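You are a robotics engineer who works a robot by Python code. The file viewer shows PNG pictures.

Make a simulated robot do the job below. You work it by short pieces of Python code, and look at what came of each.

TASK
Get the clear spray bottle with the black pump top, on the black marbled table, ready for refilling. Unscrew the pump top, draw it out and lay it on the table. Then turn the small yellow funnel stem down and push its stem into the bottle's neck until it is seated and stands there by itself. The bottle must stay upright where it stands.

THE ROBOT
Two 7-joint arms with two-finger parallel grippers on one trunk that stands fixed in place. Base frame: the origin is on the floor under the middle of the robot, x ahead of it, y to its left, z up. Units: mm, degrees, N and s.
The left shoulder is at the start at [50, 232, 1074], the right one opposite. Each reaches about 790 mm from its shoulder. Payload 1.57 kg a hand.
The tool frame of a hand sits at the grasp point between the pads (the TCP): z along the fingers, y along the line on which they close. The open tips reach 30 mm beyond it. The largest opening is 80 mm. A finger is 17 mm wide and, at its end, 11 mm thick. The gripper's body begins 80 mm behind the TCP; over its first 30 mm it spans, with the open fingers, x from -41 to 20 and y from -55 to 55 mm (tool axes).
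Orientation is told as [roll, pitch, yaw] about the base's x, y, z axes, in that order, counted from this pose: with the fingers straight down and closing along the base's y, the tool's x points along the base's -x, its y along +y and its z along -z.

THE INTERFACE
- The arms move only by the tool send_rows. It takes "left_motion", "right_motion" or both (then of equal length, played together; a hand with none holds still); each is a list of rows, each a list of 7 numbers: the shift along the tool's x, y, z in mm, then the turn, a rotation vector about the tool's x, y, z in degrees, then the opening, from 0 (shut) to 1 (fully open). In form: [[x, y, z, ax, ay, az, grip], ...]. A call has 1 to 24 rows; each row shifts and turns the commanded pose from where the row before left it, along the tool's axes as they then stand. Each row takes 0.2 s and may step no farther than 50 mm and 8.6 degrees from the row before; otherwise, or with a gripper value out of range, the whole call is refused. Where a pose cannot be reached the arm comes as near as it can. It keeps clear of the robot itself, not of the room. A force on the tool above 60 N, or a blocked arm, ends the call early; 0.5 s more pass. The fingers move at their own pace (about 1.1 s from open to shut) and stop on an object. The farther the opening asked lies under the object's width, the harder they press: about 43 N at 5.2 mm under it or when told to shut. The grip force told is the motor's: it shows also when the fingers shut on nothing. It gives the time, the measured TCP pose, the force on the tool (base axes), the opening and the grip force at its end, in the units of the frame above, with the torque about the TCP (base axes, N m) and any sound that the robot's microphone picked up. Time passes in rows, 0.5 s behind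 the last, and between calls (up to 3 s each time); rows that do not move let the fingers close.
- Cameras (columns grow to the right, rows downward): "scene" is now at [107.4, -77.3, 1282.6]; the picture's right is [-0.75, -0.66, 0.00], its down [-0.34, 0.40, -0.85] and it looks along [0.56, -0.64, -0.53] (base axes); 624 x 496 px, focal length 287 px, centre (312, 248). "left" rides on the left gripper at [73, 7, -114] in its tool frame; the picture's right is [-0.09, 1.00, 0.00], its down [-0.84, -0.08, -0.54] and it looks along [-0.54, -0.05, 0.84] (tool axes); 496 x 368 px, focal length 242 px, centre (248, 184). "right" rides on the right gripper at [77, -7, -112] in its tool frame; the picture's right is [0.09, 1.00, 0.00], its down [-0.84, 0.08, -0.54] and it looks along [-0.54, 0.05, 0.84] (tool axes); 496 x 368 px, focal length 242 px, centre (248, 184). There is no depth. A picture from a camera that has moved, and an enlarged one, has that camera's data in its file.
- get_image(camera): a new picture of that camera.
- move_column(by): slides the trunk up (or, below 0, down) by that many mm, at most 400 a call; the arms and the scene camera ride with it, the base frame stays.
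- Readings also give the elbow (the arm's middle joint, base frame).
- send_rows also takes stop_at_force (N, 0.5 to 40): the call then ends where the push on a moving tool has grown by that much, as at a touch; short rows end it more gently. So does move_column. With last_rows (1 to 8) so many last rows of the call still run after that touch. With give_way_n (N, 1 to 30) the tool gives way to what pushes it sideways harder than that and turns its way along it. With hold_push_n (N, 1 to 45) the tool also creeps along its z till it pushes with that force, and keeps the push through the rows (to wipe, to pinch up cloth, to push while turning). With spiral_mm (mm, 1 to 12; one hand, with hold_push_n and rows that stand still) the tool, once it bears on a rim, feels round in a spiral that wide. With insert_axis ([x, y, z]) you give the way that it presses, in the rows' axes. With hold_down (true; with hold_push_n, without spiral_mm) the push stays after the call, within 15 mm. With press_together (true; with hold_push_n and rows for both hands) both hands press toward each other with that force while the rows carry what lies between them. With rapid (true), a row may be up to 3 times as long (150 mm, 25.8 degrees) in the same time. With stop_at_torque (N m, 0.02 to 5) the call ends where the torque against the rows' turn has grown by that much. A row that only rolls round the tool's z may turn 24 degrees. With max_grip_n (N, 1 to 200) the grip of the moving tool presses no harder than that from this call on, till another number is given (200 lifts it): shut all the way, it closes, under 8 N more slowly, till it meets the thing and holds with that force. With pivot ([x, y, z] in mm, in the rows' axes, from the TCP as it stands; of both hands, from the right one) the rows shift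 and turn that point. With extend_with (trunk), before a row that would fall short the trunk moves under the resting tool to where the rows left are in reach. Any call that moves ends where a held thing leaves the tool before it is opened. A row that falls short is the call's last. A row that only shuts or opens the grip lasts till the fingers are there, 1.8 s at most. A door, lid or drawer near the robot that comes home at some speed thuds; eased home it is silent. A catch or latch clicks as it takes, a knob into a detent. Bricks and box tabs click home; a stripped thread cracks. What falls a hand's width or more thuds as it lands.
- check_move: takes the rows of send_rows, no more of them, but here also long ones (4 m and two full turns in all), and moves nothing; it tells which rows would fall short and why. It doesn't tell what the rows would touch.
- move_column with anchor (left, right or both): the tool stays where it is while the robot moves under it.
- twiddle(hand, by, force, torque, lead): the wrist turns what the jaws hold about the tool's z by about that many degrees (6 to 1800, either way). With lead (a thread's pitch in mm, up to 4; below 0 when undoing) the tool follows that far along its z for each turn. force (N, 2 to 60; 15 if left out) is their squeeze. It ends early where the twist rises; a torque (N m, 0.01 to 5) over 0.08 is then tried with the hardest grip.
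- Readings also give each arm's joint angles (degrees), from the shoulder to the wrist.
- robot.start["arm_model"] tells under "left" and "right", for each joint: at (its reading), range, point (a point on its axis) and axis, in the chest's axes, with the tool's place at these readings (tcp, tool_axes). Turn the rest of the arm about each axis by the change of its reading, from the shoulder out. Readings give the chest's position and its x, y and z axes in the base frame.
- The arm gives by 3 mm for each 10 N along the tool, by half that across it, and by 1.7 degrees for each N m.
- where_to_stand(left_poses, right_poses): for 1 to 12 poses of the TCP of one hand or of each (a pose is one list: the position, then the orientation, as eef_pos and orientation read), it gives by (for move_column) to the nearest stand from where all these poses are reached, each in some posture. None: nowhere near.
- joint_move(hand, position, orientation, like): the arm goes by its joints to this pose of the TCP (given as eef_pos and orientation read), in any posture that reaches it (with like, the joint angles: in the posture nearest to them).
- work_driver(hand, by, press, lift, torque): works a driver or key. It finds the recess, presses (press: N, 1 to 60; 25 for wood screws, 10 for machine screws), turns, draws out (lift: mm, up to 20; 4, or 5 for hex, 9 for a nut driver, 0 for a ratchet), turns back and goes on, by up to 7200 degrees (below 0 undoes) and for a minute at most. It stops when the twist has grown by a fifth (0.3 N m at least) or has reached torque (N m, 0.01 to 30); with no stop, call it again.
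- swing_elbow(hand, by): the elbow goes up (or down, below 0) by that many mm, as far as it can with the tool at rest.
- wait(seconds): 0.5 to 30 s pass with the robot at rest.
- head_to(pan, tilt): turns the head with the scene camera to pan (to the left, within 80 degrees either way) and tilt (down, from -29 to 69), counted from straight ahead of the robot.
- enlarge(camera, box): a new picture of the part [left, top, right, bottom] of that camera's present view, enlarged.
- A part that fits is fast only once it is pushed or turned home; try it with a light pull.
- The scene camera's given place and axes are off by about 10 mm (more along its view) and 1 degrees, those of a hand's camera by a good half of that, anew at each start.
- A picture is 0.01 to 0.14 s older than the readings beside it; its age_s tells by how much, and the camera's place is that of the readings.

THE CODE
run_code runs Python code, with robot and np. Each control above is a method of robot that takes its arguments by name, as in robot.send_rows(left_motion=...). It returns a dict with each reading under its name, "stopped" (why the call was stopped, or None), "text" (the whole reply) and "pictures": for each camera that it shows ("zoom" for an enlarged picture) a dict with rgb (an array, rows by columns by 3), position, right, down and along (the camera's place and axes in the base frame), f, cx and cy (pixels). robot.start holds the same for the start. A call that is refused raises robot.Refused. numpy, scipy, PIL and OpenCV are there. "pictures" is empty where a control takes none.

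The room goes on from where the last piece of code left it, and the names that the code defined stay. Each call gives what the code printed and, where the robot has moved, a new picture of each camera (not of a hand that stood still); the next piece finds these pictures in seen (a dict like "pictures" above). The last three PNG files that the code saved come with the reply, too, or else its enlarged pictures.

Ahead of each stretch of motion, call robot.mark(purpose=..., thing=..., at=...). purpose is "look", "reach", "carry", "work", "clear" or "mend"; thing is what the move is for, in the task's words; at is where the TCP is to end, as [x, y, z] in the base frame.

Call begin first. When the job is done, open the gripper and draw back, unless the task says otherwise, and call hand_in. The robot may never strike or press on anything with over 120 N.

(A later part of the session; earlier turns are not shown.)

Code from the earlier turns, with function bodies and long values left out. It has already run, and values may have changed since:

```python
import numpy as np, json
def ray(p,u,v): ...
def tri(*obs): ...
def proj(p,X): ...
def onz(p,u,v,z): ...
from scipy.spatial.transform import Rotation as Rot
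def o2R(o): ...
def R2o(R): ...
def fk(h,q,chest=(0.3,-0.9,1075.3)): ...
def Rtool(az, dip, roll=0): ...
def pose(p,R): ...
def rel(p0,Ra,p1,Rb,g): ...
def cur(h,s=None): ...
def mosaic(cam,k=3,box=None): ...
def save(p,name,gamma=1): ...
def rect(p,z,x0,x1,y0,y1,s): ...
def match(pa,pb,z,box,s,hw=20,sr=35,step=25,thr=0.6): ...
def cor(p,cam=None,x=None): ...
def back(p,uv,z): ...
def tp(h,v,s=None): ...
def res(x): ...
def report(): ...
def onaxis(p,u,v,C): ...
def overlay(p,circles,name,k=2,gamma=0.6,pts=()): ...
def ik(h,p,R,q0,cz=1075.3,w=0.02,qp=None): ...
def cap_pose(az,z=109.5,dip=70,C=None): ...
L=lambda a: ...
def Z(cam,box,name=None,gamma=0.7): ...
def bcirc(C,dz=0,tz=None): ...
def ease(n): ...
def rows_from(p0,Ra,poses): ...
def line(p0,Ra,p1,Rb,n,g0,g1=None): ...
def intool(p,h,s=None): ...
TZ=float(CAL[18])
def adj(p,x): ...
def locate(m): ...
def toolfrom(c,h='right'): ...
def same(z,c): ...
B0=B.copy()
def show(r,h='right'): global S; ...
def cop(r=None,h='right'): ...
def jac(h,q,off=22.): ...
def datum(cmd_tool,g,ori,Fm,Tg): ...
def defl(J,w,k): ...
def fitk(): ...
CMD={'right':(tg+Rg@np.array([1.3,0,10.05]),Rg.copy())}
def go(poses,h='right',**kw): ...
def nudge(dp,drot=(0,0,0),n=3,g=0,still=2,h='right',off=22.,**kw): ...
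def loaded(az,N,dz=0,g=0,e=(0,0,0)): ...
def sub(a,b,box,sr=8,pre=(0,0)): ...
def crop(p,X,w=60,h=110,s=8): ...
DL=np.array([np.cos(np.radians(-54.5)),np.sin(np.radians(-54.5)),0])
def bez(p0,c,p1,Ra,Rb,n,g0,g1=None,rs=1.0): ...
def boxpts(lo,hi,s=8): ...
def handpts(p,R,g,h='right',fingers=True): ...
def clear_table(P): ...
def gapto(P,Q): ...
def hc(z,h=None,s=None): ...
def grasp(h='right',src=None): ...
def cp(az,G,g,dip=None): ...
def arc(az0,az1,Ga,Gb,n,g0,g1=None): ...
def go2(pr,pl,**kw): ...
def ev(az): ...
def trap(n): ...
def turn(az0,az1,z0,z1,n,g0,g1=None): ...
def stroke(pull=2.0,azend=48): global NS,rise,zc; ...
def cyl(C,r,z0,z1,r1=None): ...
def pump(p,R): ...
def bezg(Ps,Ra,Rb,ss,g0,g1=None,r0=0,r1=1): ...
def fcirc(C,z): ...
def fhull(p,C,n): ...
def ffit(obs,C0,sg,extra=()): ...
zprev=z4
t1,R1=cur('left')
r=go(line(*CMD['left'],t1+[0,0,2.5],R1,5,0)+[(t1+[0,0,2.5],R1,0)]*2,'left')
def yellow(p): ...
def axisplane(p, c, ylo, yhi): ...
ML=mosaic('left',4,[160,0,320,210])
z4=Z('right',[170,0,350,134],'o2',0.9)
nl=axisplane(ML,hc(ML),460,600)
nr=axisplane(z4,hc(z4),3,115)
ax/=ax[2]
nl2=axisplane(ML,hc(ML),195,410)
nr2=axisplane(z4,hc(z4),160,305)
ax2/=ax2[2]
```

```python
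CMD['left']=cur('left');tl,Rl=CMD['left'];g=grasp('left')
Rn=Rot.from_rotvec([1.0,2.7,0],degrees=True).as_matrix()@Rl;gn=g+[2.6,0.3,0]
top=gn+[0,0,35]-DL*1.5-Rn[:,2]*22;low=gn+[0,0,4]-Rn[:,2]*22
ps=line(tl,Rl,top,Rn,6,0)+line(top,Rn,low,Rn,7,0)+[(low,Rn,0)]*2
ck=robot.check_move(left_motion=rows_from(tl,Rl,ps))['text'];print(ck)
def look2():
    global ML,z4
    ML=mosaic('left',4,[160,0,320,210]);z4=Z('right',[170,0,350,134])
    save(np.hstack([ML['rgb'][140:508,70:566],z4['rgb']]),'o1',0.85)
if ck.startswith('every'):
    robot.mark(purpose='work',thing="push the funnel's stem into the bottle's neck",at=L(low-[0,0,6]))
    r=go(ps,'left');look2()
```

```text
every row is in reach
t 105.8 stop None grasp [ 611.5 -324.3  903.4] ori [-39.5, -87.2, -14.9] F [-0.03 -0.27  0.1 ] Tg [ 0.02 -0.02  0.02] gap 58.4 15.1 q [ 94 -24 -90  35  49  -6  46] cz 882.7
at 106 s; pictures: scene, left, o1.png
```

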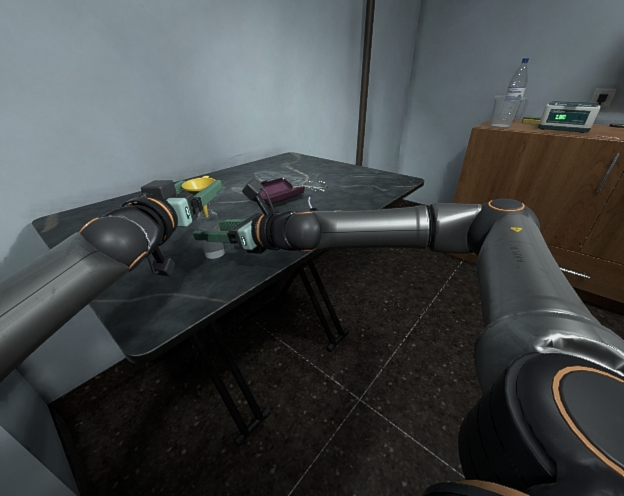

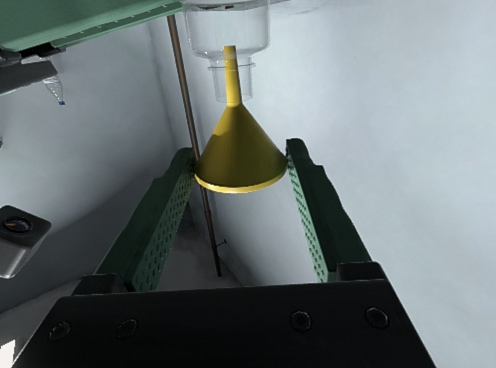

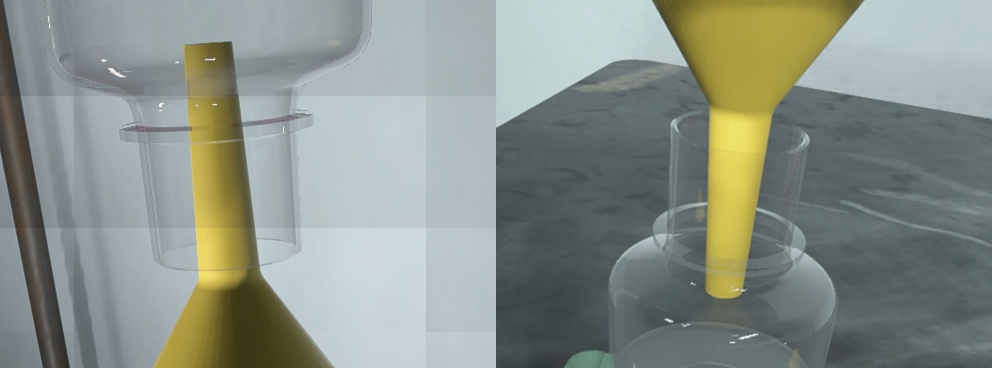

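```python
def tiprow():
    z=Z('right',[170,0,350,134]);m=yellow(z);ys=np.where(m.sum(1)>12)[0];y=ys.max();xs=np.where(m[y-12])[0];x0=np.where(m[5])[0]
    return int(y),float(xs.mean()),float(x0.mean())
print(tiprow())
for d in(4,2,1.5,1.5,1.5,1.5,1.5,1.5):
    r=nudge([0,0,-d],n=2 if d>2 else 1,still=0,h='left');print('   tip',tiprow())
    if r['left_ft_force'][2]>8.5 or r['stopped']:break
look2()
```

```text
(298, 228.0, 261.5)
t 106.6 stop None grasp [ 611.8 -324.2  897.8] ori [-39.8, -87.1, -14.6] F [ 0.9  0.4 -0.1] Tg [-0.01  0.01 -0.02] gap 58.4 14.7 q [ 93 -23 -89  35  48  -6  46] cz 882.7
   tip (315, 223.5, 260.5)
t 107.2 stop None grasp [ 610.8 -325.2  897.3] ori [-39.8, -87.1, -14.6] F [0.1 0.7 0.5] Tg [ 0.05 -0.   -0.02] gap 58.4 15.5 q [ 92 -23 -88  35  47  -6  46] cz 882.7
   tip (326, 224.5, 263.5)
t 107.7 stop None grasp [ 612.2 -325.1  894.9] ori [-41.3, -87.3, -13.2] F [ 0.2 -0.4  1.5] Tg [-0.05 -0.01 -0.01] gap 58.4 15.2 q [ 92 -24 -88  35  46  -6  46] cz 882.7
   tip (329, 226.0, 266.5)
t 108.1 stop None grasp [ 612.  -325.3  894.8] ori [-43.4, -87.5, -11.3] F [ 0.1 -0.5  5.7] Tg [ 0.   -0.03  0.01] gap 58.4 14.5 q [ 92 -24 -87  35  46  -6  46] cz 882.8
   tip (329, 226.5, 265.5)
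t 108.5 stop None grasp [ 612.1 -325.2  894.8] ori [-45.3, -87.8, -9.2] F [0.5 1.1 7.6] Tg [ 0.01 -0.02 -0.01] gap 58.4 14.3 q [ 92 -24 -87  35  45  -6  46] cz 882.7
   tip (329, 227.0, 266.5)
t 109.0 stop None grasp [ 611.8 -325.1  894.8] ori [-50.1, -87.8, -4.5] F [ 0.7  0.2 11.7] Tg [ 0.03 -0.04  0.02] gap 58.4 15.1 q [ 91 -24 -86  35  44  -6  46] cz 882.8
   tip (329, 228.0, 265.5)
at 109 s; pictures: scene, left, o1.png
```

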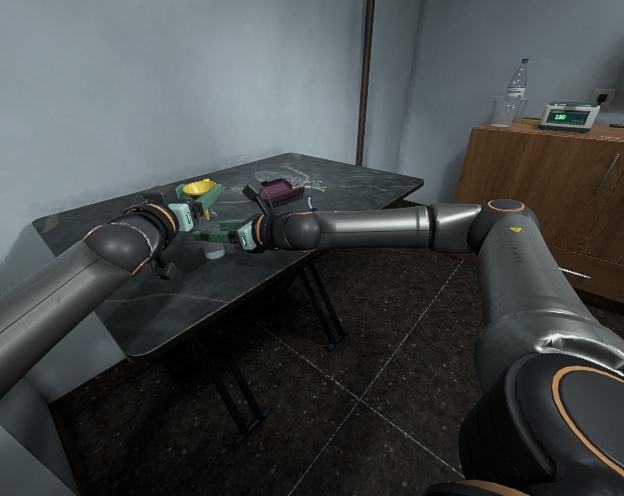

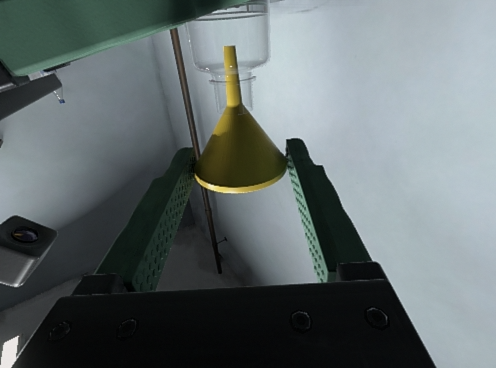

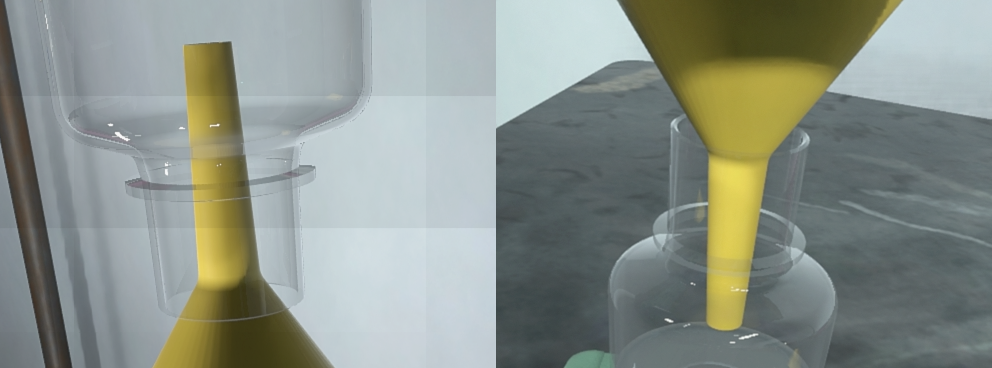

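```python
tl,Rl=CMD['left'];print(grasp('left'))
p1=tl+[0,0,4.6]
robot.mark(purpose='clear',thing='small yellow funnel',at=L(p1))
r=go(line(tl,Rl,p1,Rl,3,0)+[(p1,Rl,g/80) for g in(61,65,69,73)],'left');print(tiprow());look2()
z5=Z('scene',[150,160,254,243],'o3',0.8);save(ML,'o2',0.8)
```

```text
[ 612.34 -324.03  889.81]
t 110.7 stop None grasp [ 612.6 -325.3  894.8] ori [-41.1, -87.1, -13.2] F [-0.15  0.02 -0.03] Tg [-0.01  0.02  0.  ] gap 73.2 0.1 q [ 92 -24 -88  35  47  -6  46] cz 882.7
(328, 223.0, 232.0)
at 111 s; pictures: scene, left, o1.png, o3.png, o2.png
```

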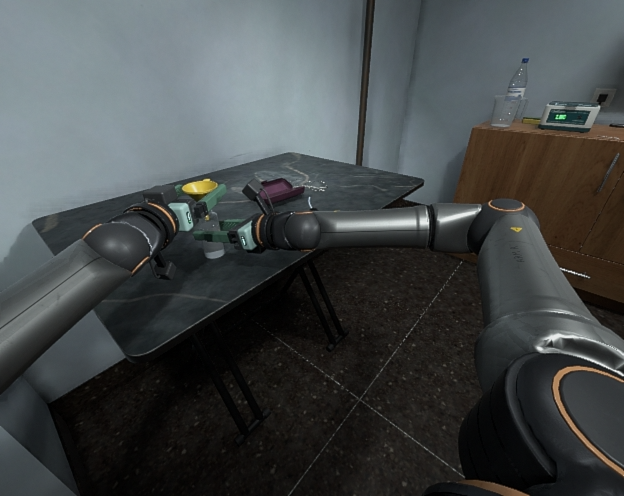

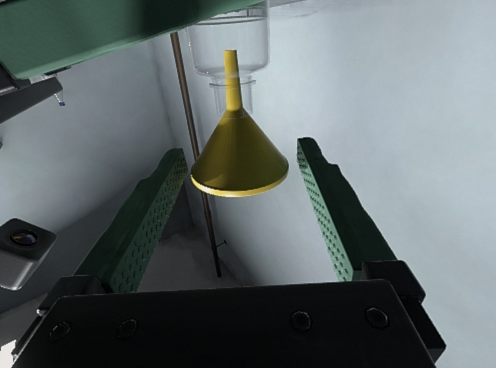

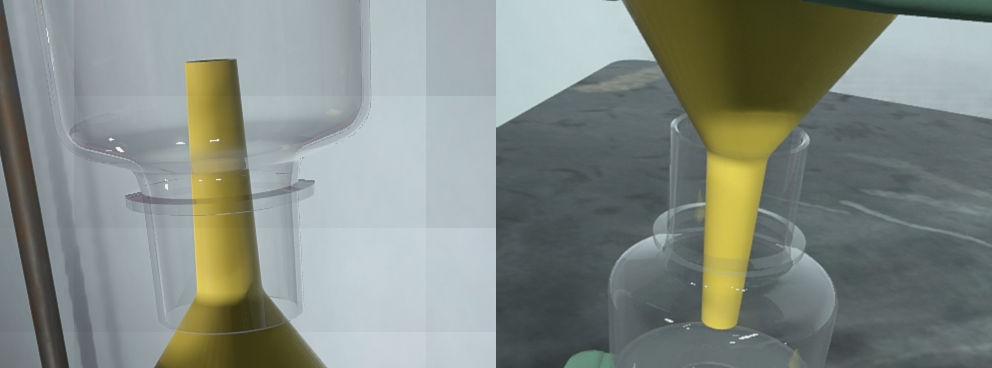

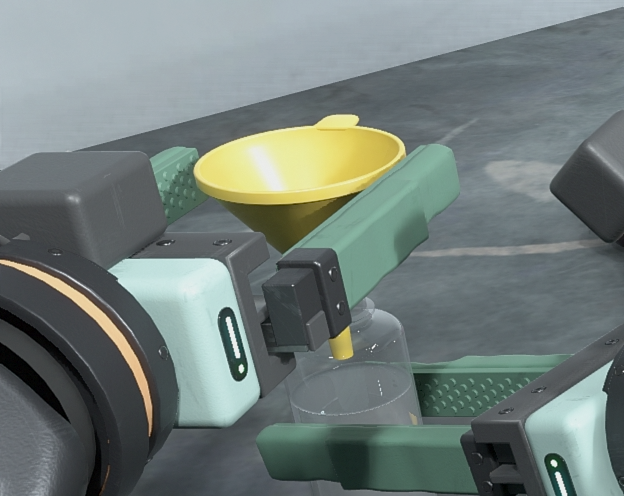

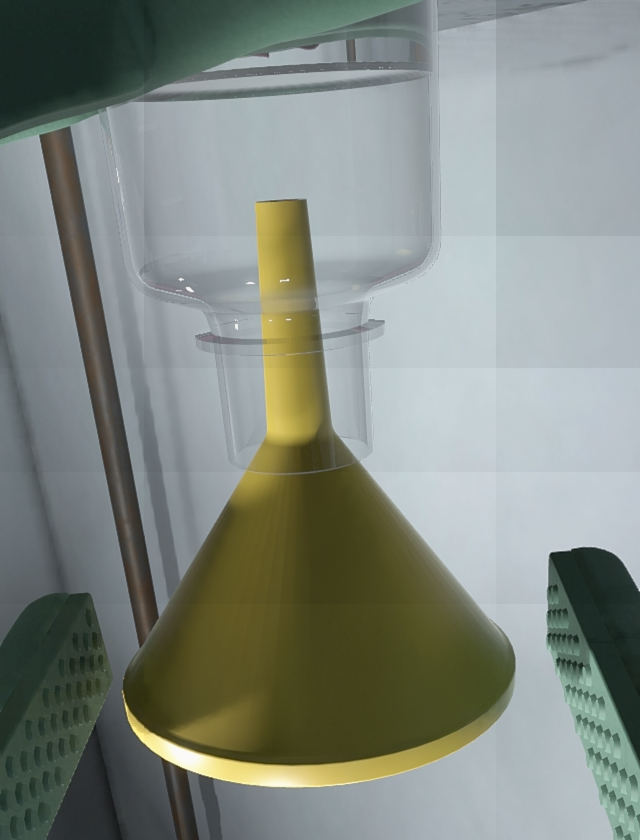

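```python
c=hc(ML)
pts=np.array([(122,690),(128,722),(160,757),(220,780),(290,787),(370,778),(440,755),(490,720),(513,680),(515,655)])
Cf,nf=ffit([(c,pts)],[613,-326,902],-1,[(c,39,(300,437)),(c,68.5,(281.5,200.5))]);print(Cf,nf*57.3,cur('left')[1].T@(Cf-cur('left')[0]))
CMD['left']=cur('left');tl,Rl=CMD['left'];g=grasp('left')
Rp=Rtool(-54.5,0.5,180);gp=np.array([g[0]-0.4,g[1]+0.5,Cf[2]+8.5+6]);pp=gp-Rp[:,2]*22
ps=line(tl,Rl,pp,Rp,4,73/80)+[(pp,Rp,g_/80) for g_ in(68,60,55)]
ck=robot.check_move(left_motion=rows_from(tl,Rl,ps+[(pp-[0,0,18],Rp,.7)]))['text'];print(ck)
if ck.startswith('every'):
    robot.mark(purpose='work',thing="press the funnel home in the bottle's neck",at=L(pp-[0,0,6]))
    r=go(ps,'left');print(tiprow());look2();z5=Z('scene',[150,150,254,233],'o3',0.8);save(ML,'o2',0.6)
```

```text
fit rms 1.58
[ 612.14 -327.3   901.26] [ -0.25   1.86 -57.27] [-6.49 -1.8  23.13]
every row is in reach
t 113.2 stop None grasp [ 611.5 -324.4  915.7] ori [0.4, -89.4, -55.4] F [0.22 0.03 0.19] Tg [0.01 0.03 0.01] gap 56.4 0.1 q [ 95 -24 -89  35  48  -5  45] cz 882.7
(328, 223.5, 271.5)
at 113 s; pictures: scene, left, o1.png, o3.png, o2.png
```

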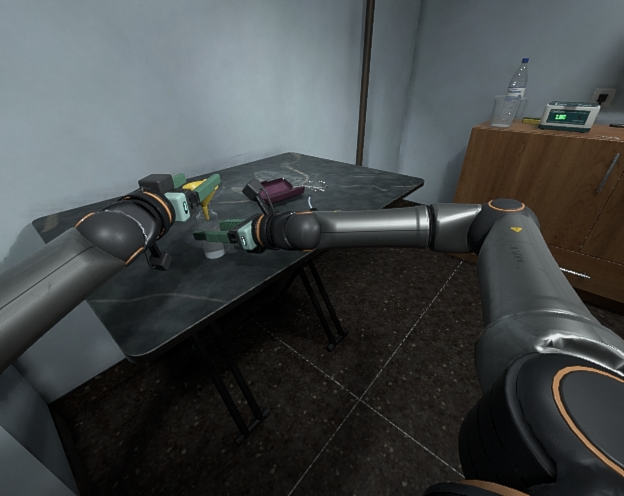

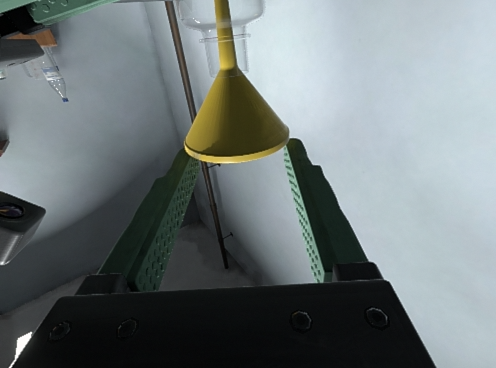

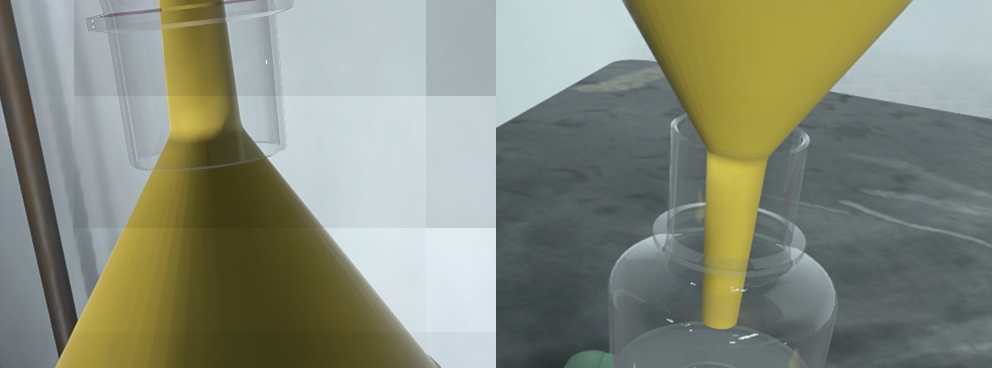

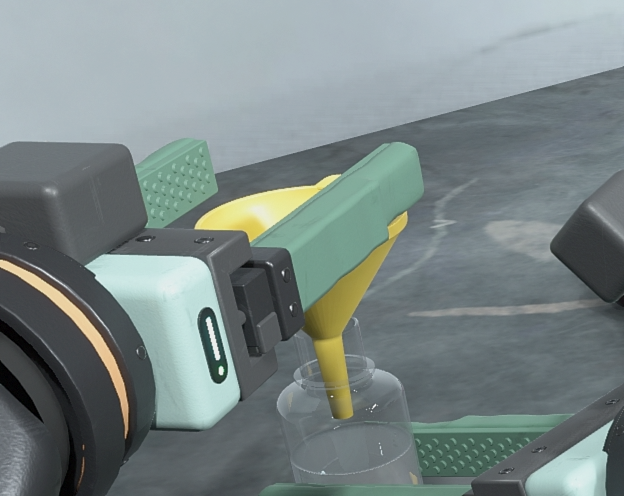

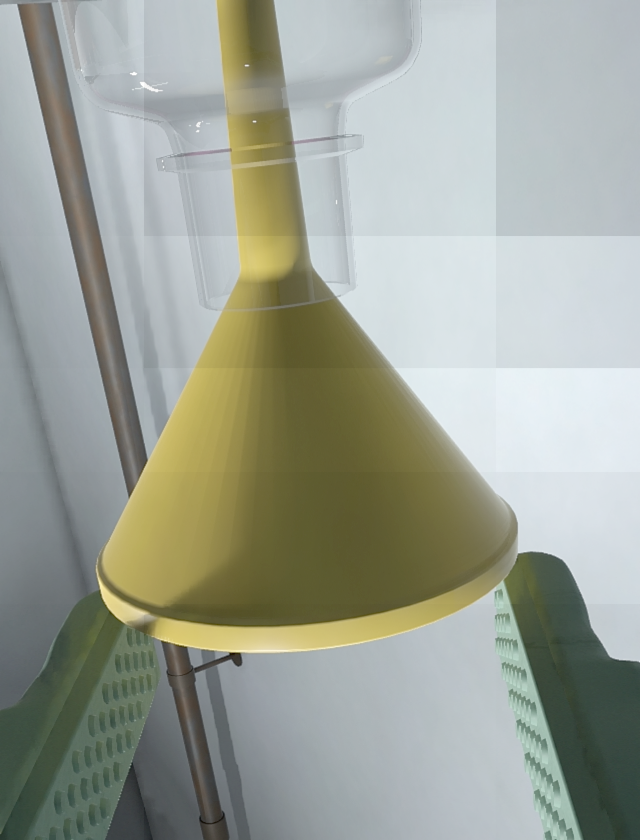

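```python
CMD['left']=cur('left');Rl=CMD['left'][1]
r=nudge(-1.2*Rl[:,1]+[0,0,-9],n=6,g=52/80,still=0,h='left');tr_=tiprow();print(tr_)
if abs(tr_[1]-226)<10 and r['left_ft_force'][2]>2:
    r=nudge([0,0,-(24-r['left_ft_force'][2])/2.1],[0.8,0.55,0],n=5,g=52/80,still=2,h='left');print(tiprow());show(r)
look2();z5=Z('scene',[150,150,254,233],'o3',0.8);save(ML,'o2',0.6)
```

```text
t 114.7 stop None grasp [ 611.2 -325.   908.8] ori [21.3, -89.7, -76.3] F [0.1 0.4 5.1] Tg [0.05 0.02 0.02] gap 52.2 0.6 q [ 92 -23 -86  35  44  -5  44] cz 882.7
(326, 225.0, 272.0)
t 116.2 stop None grasp [ 610.2 -326.1  908.3] ori [85.5, -89.6, -140.5] F [ 0.55  0.47 17.71] Tg [ 0.04 -0.03 -0.04] gap 52.2 0.7 q [ 92 -24 -86  35  44  -5  44] cz 880.8
(319, 227.5, 271.5)
t 116.2 stop None grasp [ 618.5 -324.4  806.3] ori [-0.9, 77.9, -166.0] F [ 1.95 -1.07  0.25] Tg [ 0.06  0.06 -0.01] gap 39.6 19.8 q [  97   75 -103  106   20  -16 -107] cz 880.8
at 116 s; pictures: scene, left, o1.png, o3.png, o2.png
```

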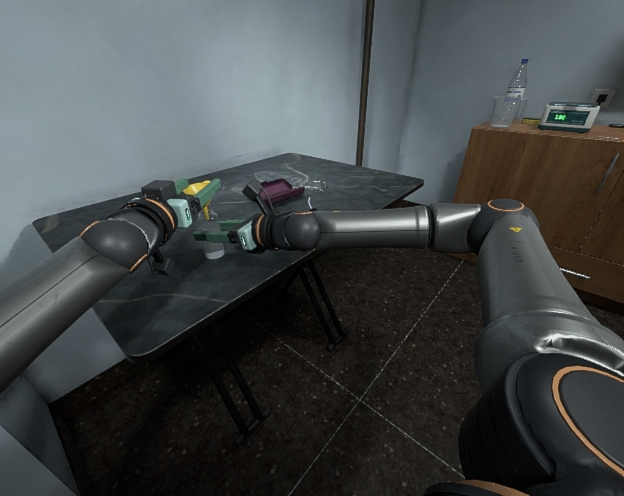

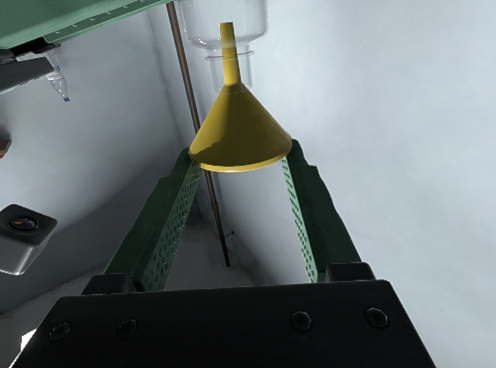

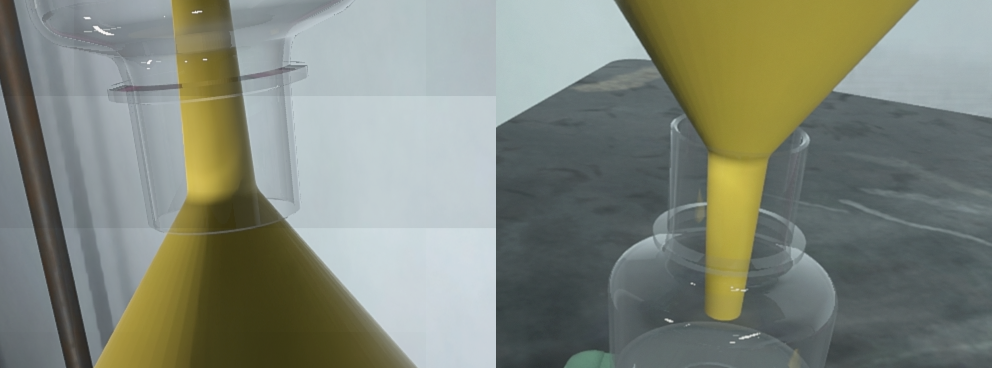

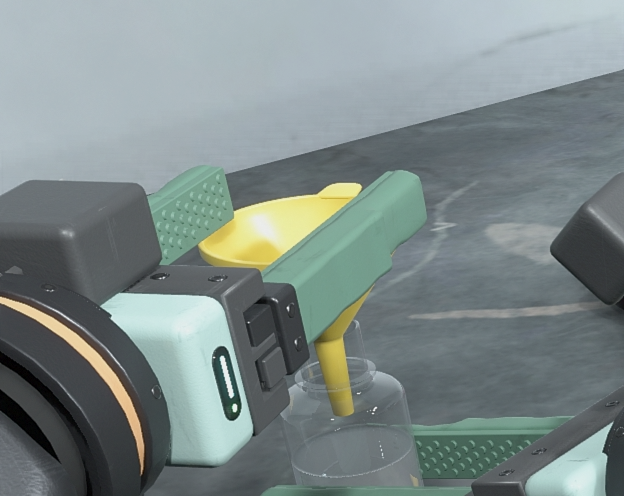

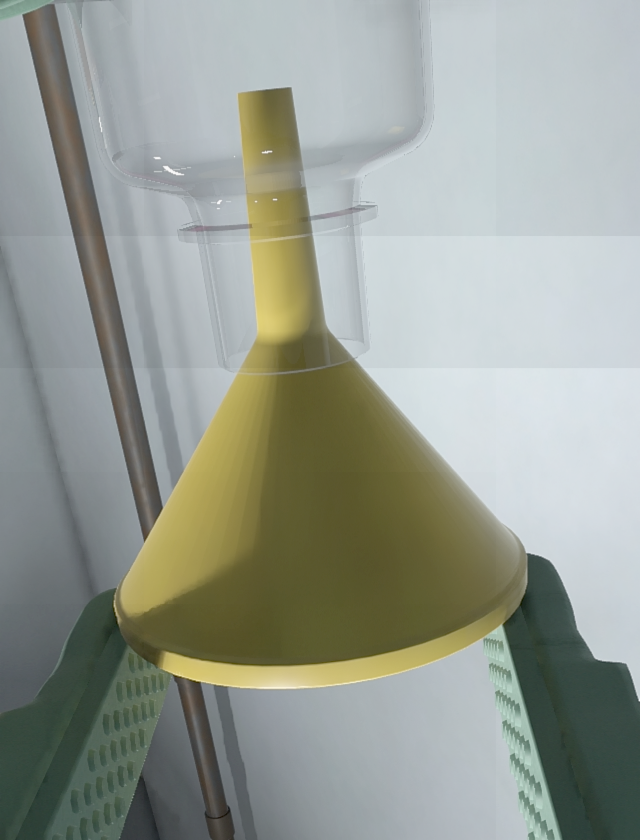

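```python
tl,Rl=CMD['left'];t1,R1=cur('left');g1=grasp('left',cur('left'))
ps=line(tl,Rl,t1+[0,0,4],R1,5,52/80)+bezg([g1+[0,0,4],g1+[0,0,35]-DL*5,g1-DL*150+[0,0,45]],R1,R1,ease(10),52/80,1)
ck=robot.check_move(left_motion=rows_from(tl,Rl,ps))['text'];print(ck)
robot.mark(purpose='clear',thing='small yellow funnel',at=L(ps[-1][0]))
r=go(ps,'left');show(r);print(tiprow())
z4=Z('right',[170,0,350,134],'o1',0.85)
z5=Z('scene',[150,165,280,268]);Bs=np.array([612.2,-325.8,0])
overlay(cor(z5),[(Bs+[0,0,TZ+3],20.3),(Bs+[0,0,TZ+88],20.3),(Bs+[0,0,864.3],10.5)],'o2')
n1=Z('left',[150,0,350,148],'o3',0.8)
```

```text
every row is in reach
t 119.6 stop None grasp [ 521.5 -203.   954.2] ori [102.5, -89.3, -157.4] F [ 1.  -0.2  0.2] Tg [-0.03 -0.03  0.  ] gap 79.7 0.0 q [ 91  10 -78  94  22 -32  67] cz 880.9
t 119.6 stop None grasp [ 618.6 -324.3  806.4] ori [-0.6, 77.9, -165.6] F [-0.5  0.2  0.2] Tg [ 0.07  0.01 -0.02] gap 39.6 19.8 q [  97   75 -103  106   20  -16 -108] cz 880.9
(327, 208.5, 286.5)
at 120 s; pictures: scene, left, o1.png, o2.png, o3.png
```

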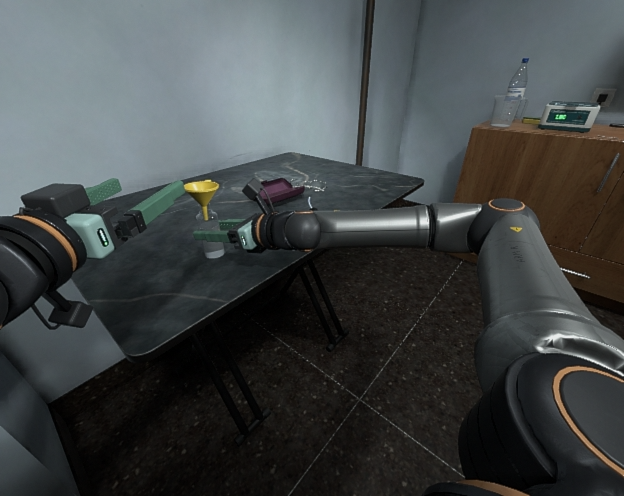

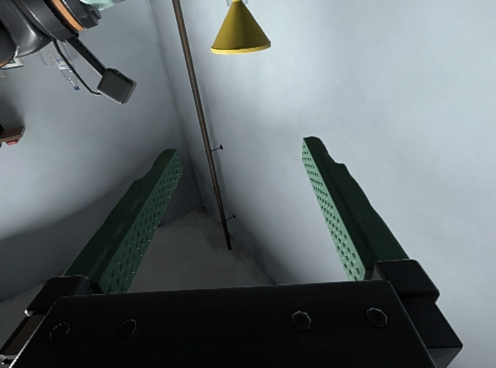

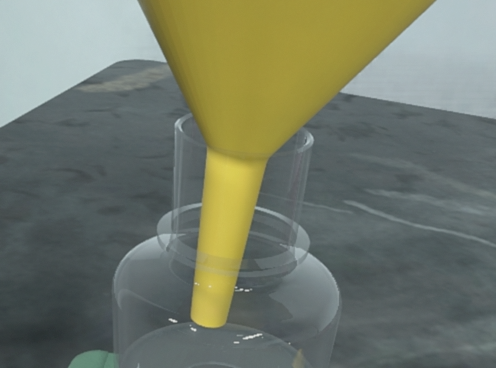

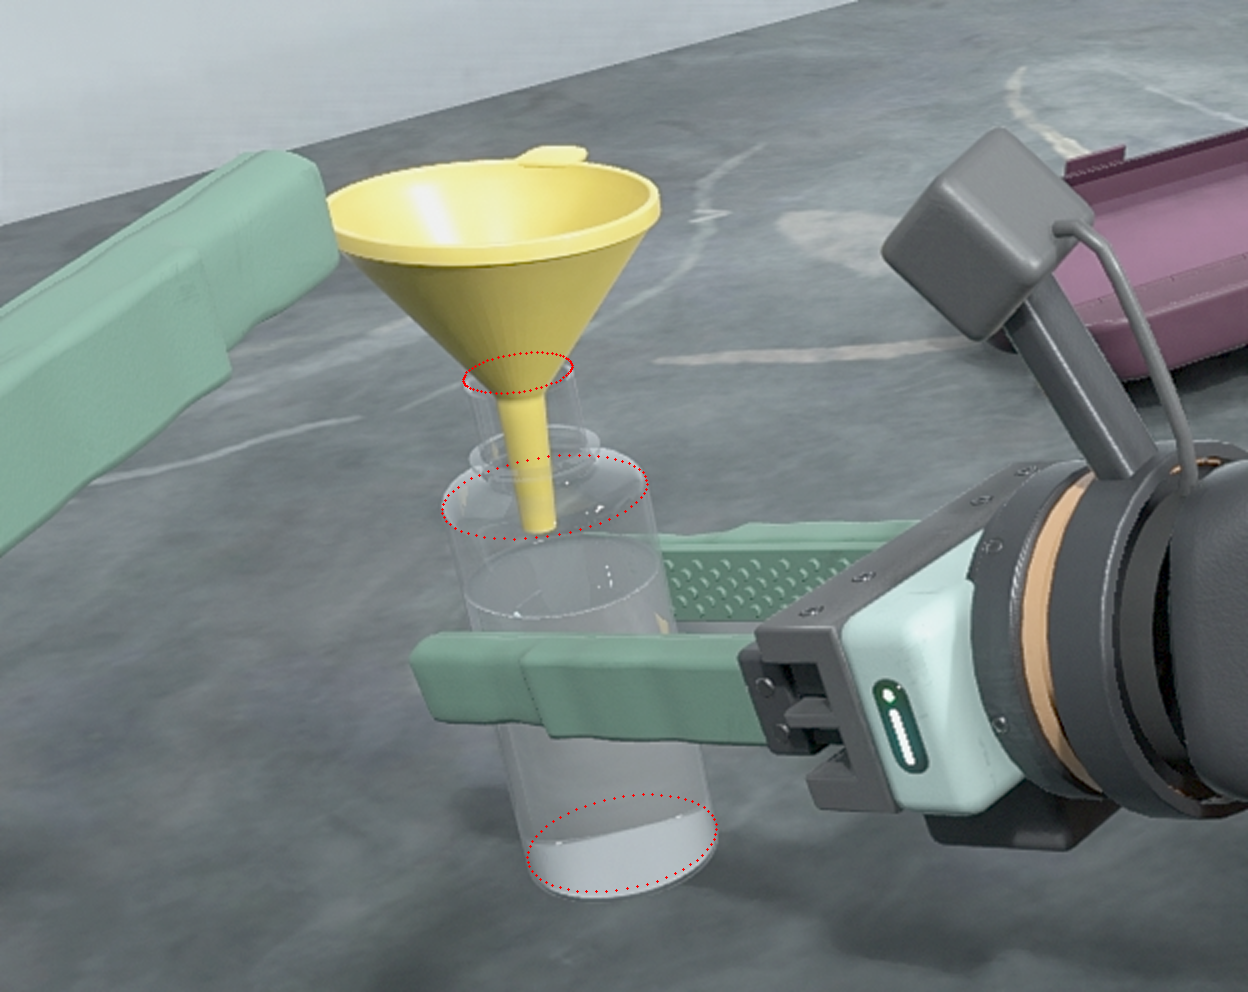

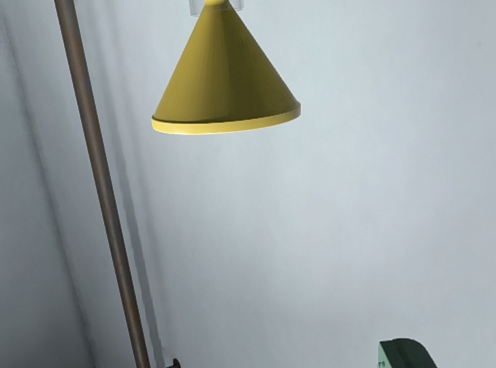

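```python
def tilt(show_=False):
    a=Z('right',[170,0,350,134]);b=Z('scene',[155,165,259,248])
    mb=yellow(b);yb=np.where(mb.sum(1)>10)[0].max();ya=np.where(yellow(a).sum(1)>12)[0].max()
    n1_=axisplane(a,hc(a),ya-155,ya-15);n2_=axisplane(b,cor(b),yb-78,yb-8)
    ax=np.cross(n1_,n2_);ax/=ax[2]
    if show_: save(a,'o1',0.85);save(b,'o2',0.8)
    return (ax[:2]*57.3).round(1),tiprow()
print(tilt())
r=robot.wait(seconds=2);S=r;print(tilt())
r=robot.wait(seconds=2);S=r;print(tilt(True))
```

```text
(array([ 1.2, -4.6]), (327, 208.5, 286.5))
(array([-5.2, -5.8]), (327, 208.5, 286.5))
(array([-6., -6.]), (327, 208.5, 287.0))
at 124 s; pictures: scene, o1.png, o2.png
```

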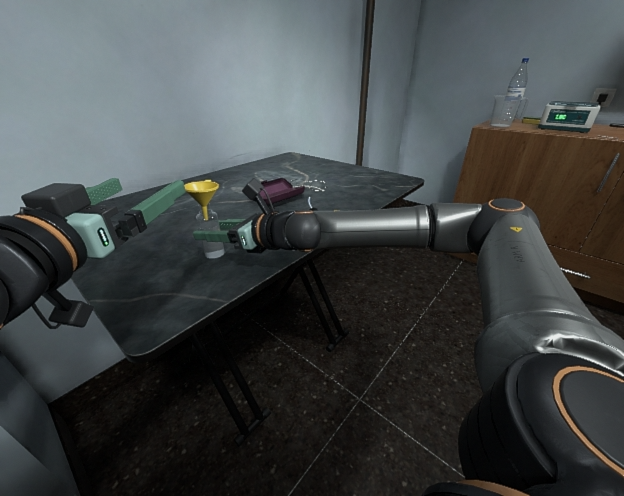

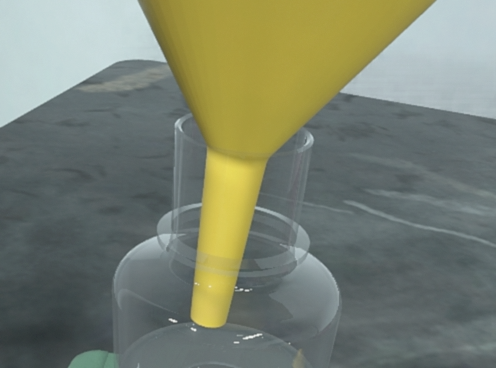

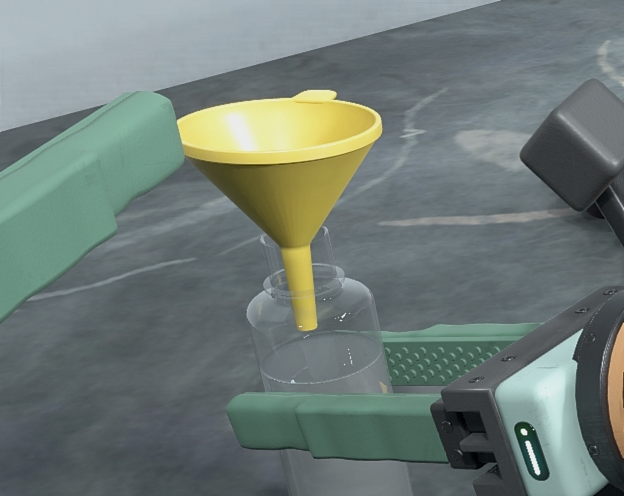

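```python
def tilt():
    a=Z('right',[150,0,380,171]);b=Z('left',[190,0,290,74])
    n1_=axisplane(a,hc(a),3,90);mb=yellow(b);w=mb.sum(1);y1=int(np.argmax(w))-25;y0=max(3,int(np.argmax(w>0.25*w.max())))
    n2_=axisplane(b,hc(b),y0,y1)
    ax=np.cross(n1_,n2_);ax/=ax[2]
    return (ax[:2]*57.3).round(1),tiprow()
print(tilt(),tilt())
CMD['right']=cur('right');t,R=CMD['right'];dB=B0-Bs;print(dB)
u=np.arange(1,13)/12;ps=[(t+(dB+[0,0,0.2])*s,R,0) for s in u**3*(10-15*u+6*u*u)]
print(robot.check_move(right_motion=rows_from(t,R,ps))['text'])
z4=Z('right',[215,25,300,88],'o1',0.85)
```

```text
(array([ 0. , -5.5]), (327, 208.5, 287.0)) (array([ 0. , -5.5]), (327, 208.5, 287.0))
[ 17.6 -23.8   0. ]
every row is in reach
at 124 s; pictures: scene, o1.png
```

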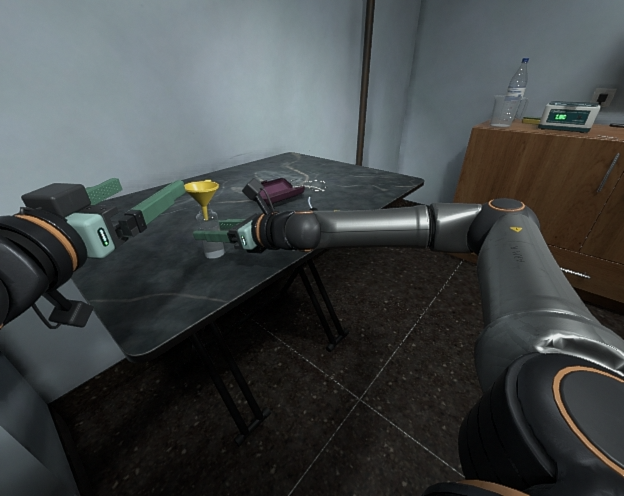

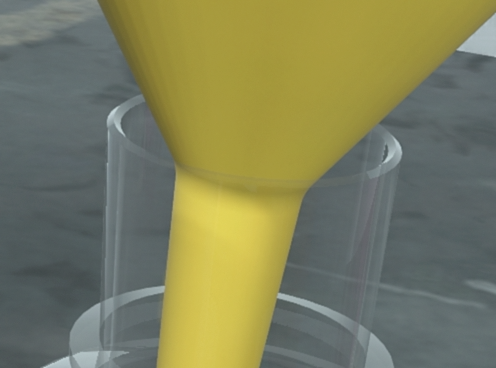

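```python
robot.mark(purpose='carry',thing='spray bottle, back to where it stood',at=L(ps[-1][0]))
r=go(ps+[ps[-1]]*2);print(tiprow())
z5=Z('scene',[150,160,280,263])
overlay(cor(z5),[(B0+[0,0,TZ+3],20.3),(B0+[0,0,TZ+88],20.3),(B0+[0,0,864.3],10.5)],'o2')
zz=Z('right',[110,0,410,245]);overlay(hc(zz),[(B0+[0,0,TZ+3],20.3),(B0+[0,0,TZ+88],20.3),(B0+[0,0,864.3],10.5)],'o1')
```

```text
t 126.5 stop None grasp [ 635.  -347.4  807.3] ori [-0.7, 77.9, -165.7] F [-0.44  0.29  0.63] Tg [-0.01  0.03  0.01] gap 39.6 19.9 q [ 100   73 -108   99   26  -11 -112] cz 880.8
(327, 208.0, 286.5)
at 127 s; pictures: scene, right, o2.png, o1.png
```

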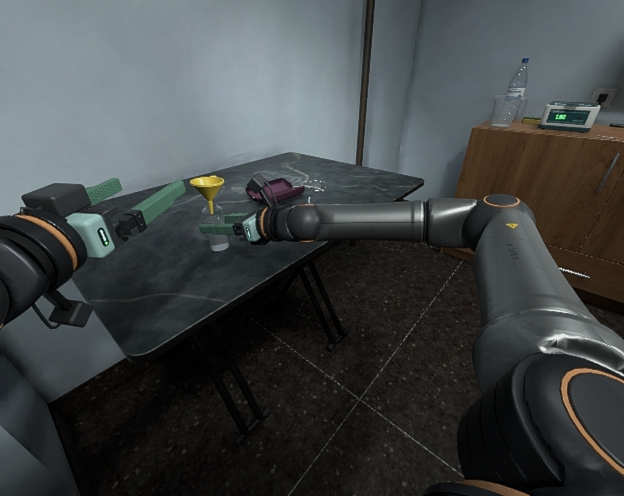

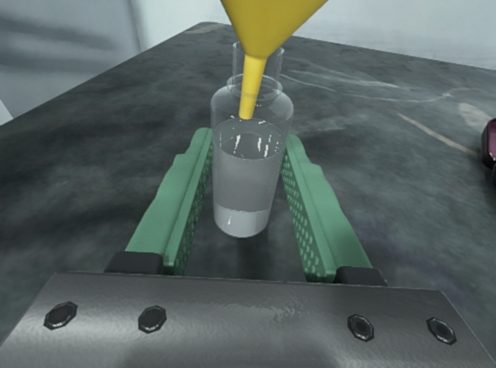

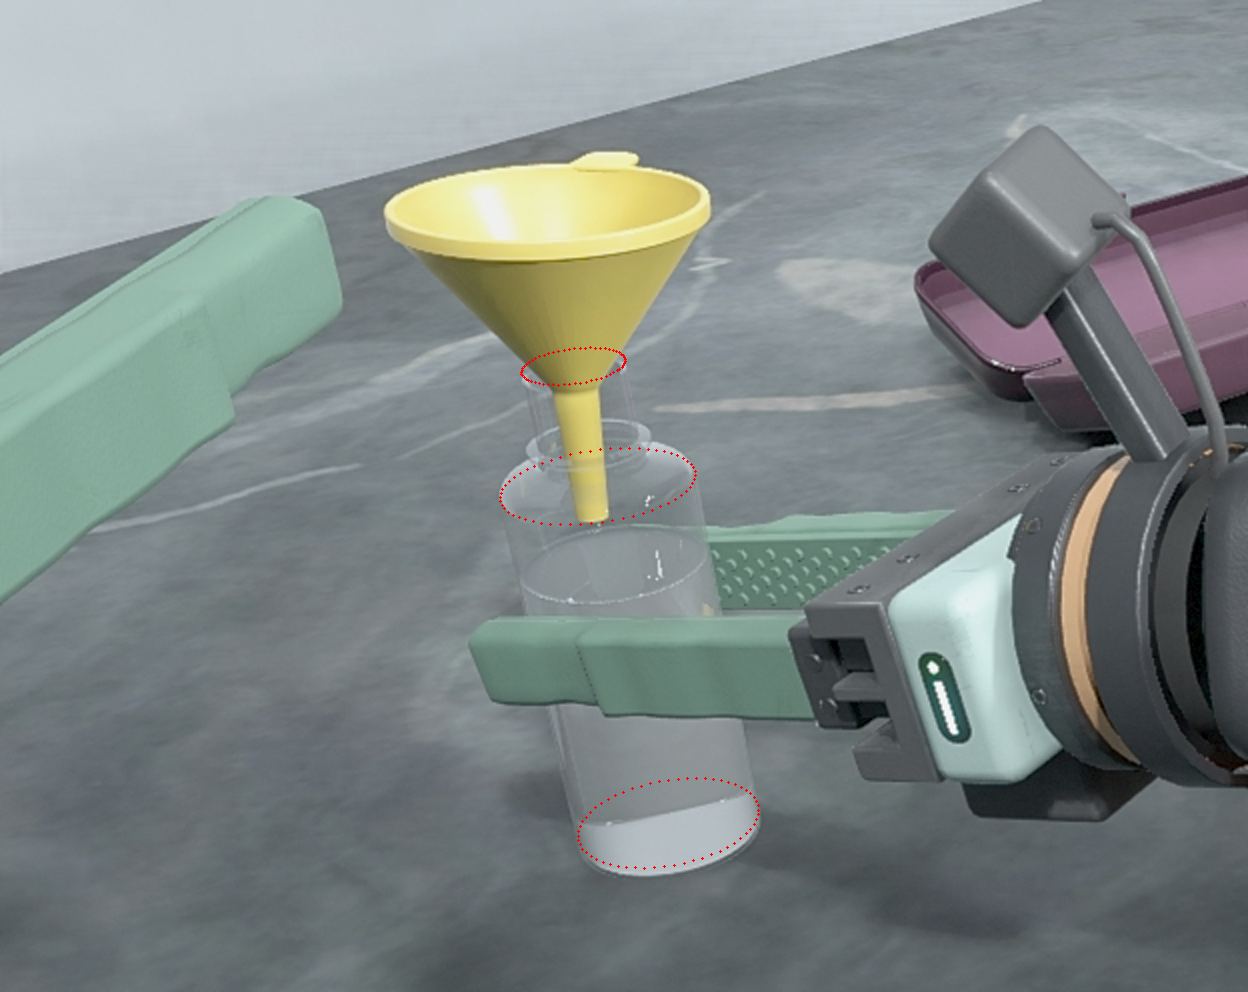

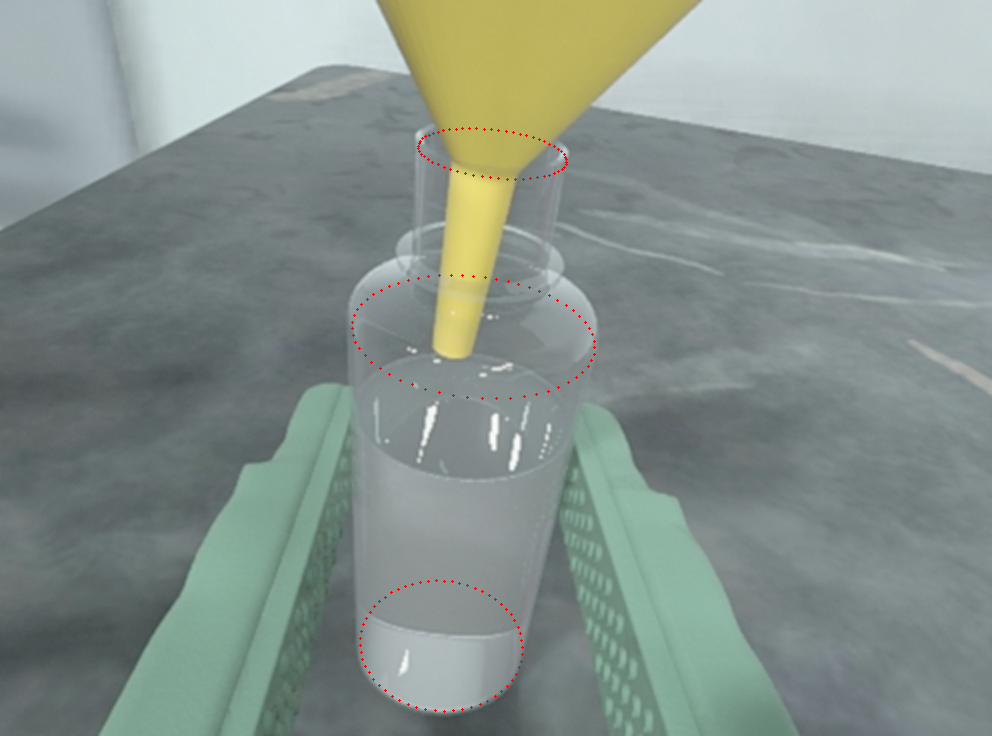

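```python
CMD['right']=cur('right');t,R=CMD['right'];g=grasp()
ps=[(t,R,x/80) for x in(43,48,57)]+bezg([g,g-R[:,2]*80,g-R[:,2]*130+[5,-25,25]],R,R,ease(10),66/80,1)
HL=handpts(*cur('left'),1,'left');BOT=np.vstack([cyl(B0,20.5,0,95),cyl(B0,10.5,95,115.5),cyl(B0,10,115,155,36)])
cl_=np.array([(gapto(handpts(*x),HL),gapto(handpts(*x),BOT),clear_table(handpts(*x))) for x in ps[3:]]);print(cl_.min(0))
ck=robot.check_move(right_motion=rows_from(t,R,ps))['text'];print(ck)
if ck.startswith('every') and (cl_.min(0)>[25,8,20]).all():
    robot.mark(purpose='clear',thing='spray bottle',at=L(ps[-1][0]))
    r=go(ps)
    z5=Z('scene',[160,155,300,266],'o1',0.7);z4=Z('right',[130,0,330,148],'o2',0.7);z6=Z('scene',[230,150,380,269],'o3',0.7)
```

```text
[119.6  12.3  41.3]
every row is in reach
t 133.4 stop None grasp [ 518.8 -405.7  860.6] ori [-0.8, 78.0, -166.1] F [0.1 1.1 0.2] Tg [-0.02  0.   -0.02] gap 79.2 0.1 q [  27  110  -35  116   64    1 -141] cz 881.3
at 133 s; pictures: scene, right, o1.png, o2.png, o3.png
```

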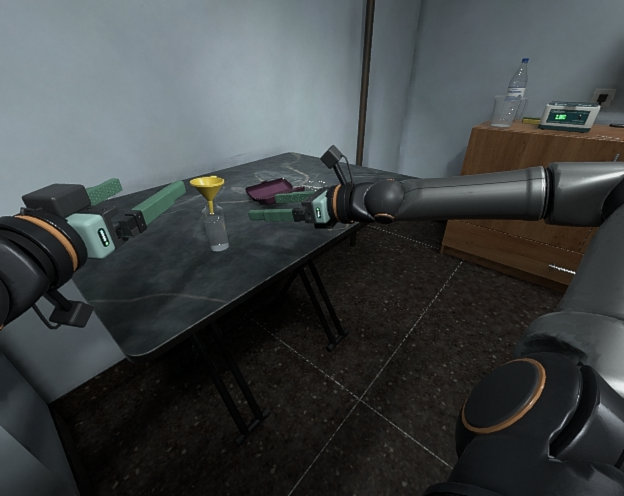

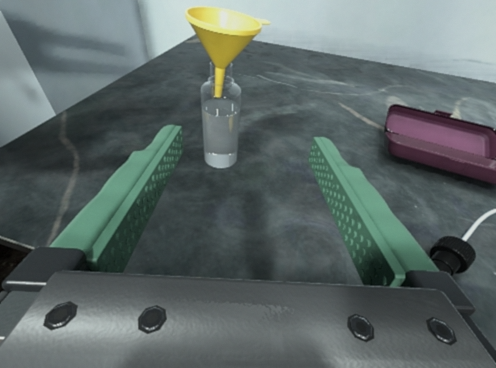

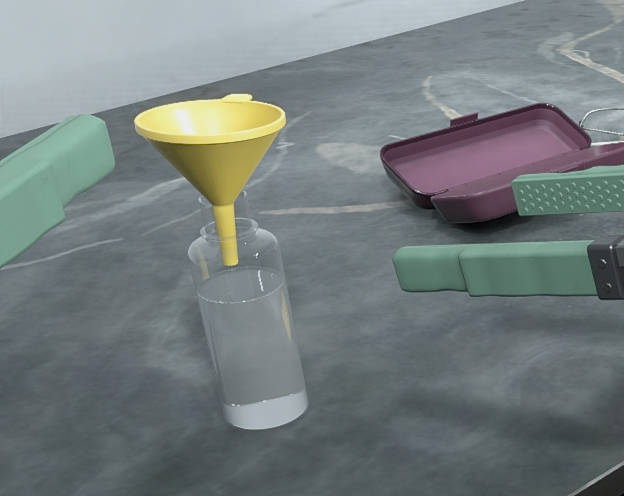

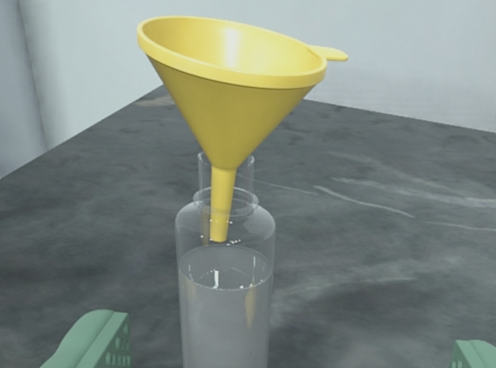

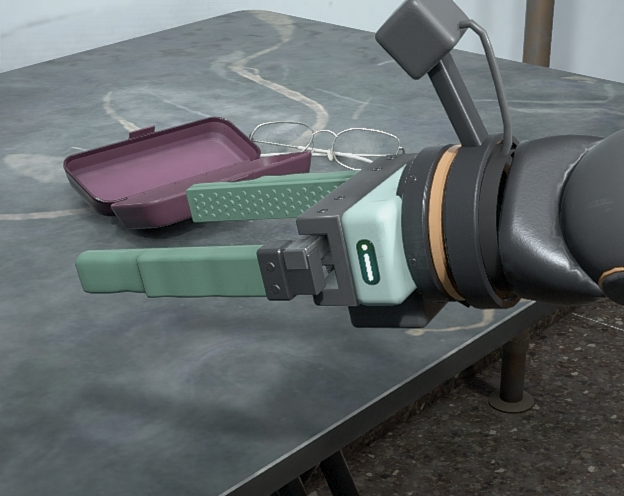

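```python
print('neck',tri((hc(z4),226,157),(cor(z5),223,196)),'start',B0)
c=hc(dict(seen['right']),'right');print('pump collar',onz(c,452,254,TZ+14))
print('case corner',onz(cor(z5),470,223,TZ),'start (708,-569)')
print([l for l in S['text'].split('\n') if not l.startswith(('left_','chest','head','trunk'))])
z7=Z('right',[370,185,496,279],'o1',0.7)
overlay(hc(z4),[(B0+[0,0,TZ+88],20.3),(B0+[0,0,864.3],10.5),(B0+[0,0,901],31.7)],'o2')
```

```text
neck (array([ 629.1, -349.2,  865. ]), [1.8, 1.8]) start [ 629.8 -349.6    0. ]
pump collar [ 563.7 -597.1  762.9]
case corner [ 731.6 -573.8  748.9] start (708,-569)
['t: 133.4', 'right_eef_pos: [498.0, -411.2, 865.2]', 'right_orientation: [-0.8, 78.0, -166.1]', 'right_ft_force: [0.1, 1.1, 0.2]', 'right_torque: [-0.01, 0.0, 0.0]', 'right_finger_gap: 79.2', 'right_finger_force: 0.1', 'right_joint angles: [27.4, 109.6, -35.1, 115.8, 64.5, 1.3, -141.2]', 'right_elbow: [23.4, -513.0, 966.8]', "right joints allow a turn about the tool's z of: [330.0, -180.0]"]
at 133 s; pictures: o1.png, o2.png
```

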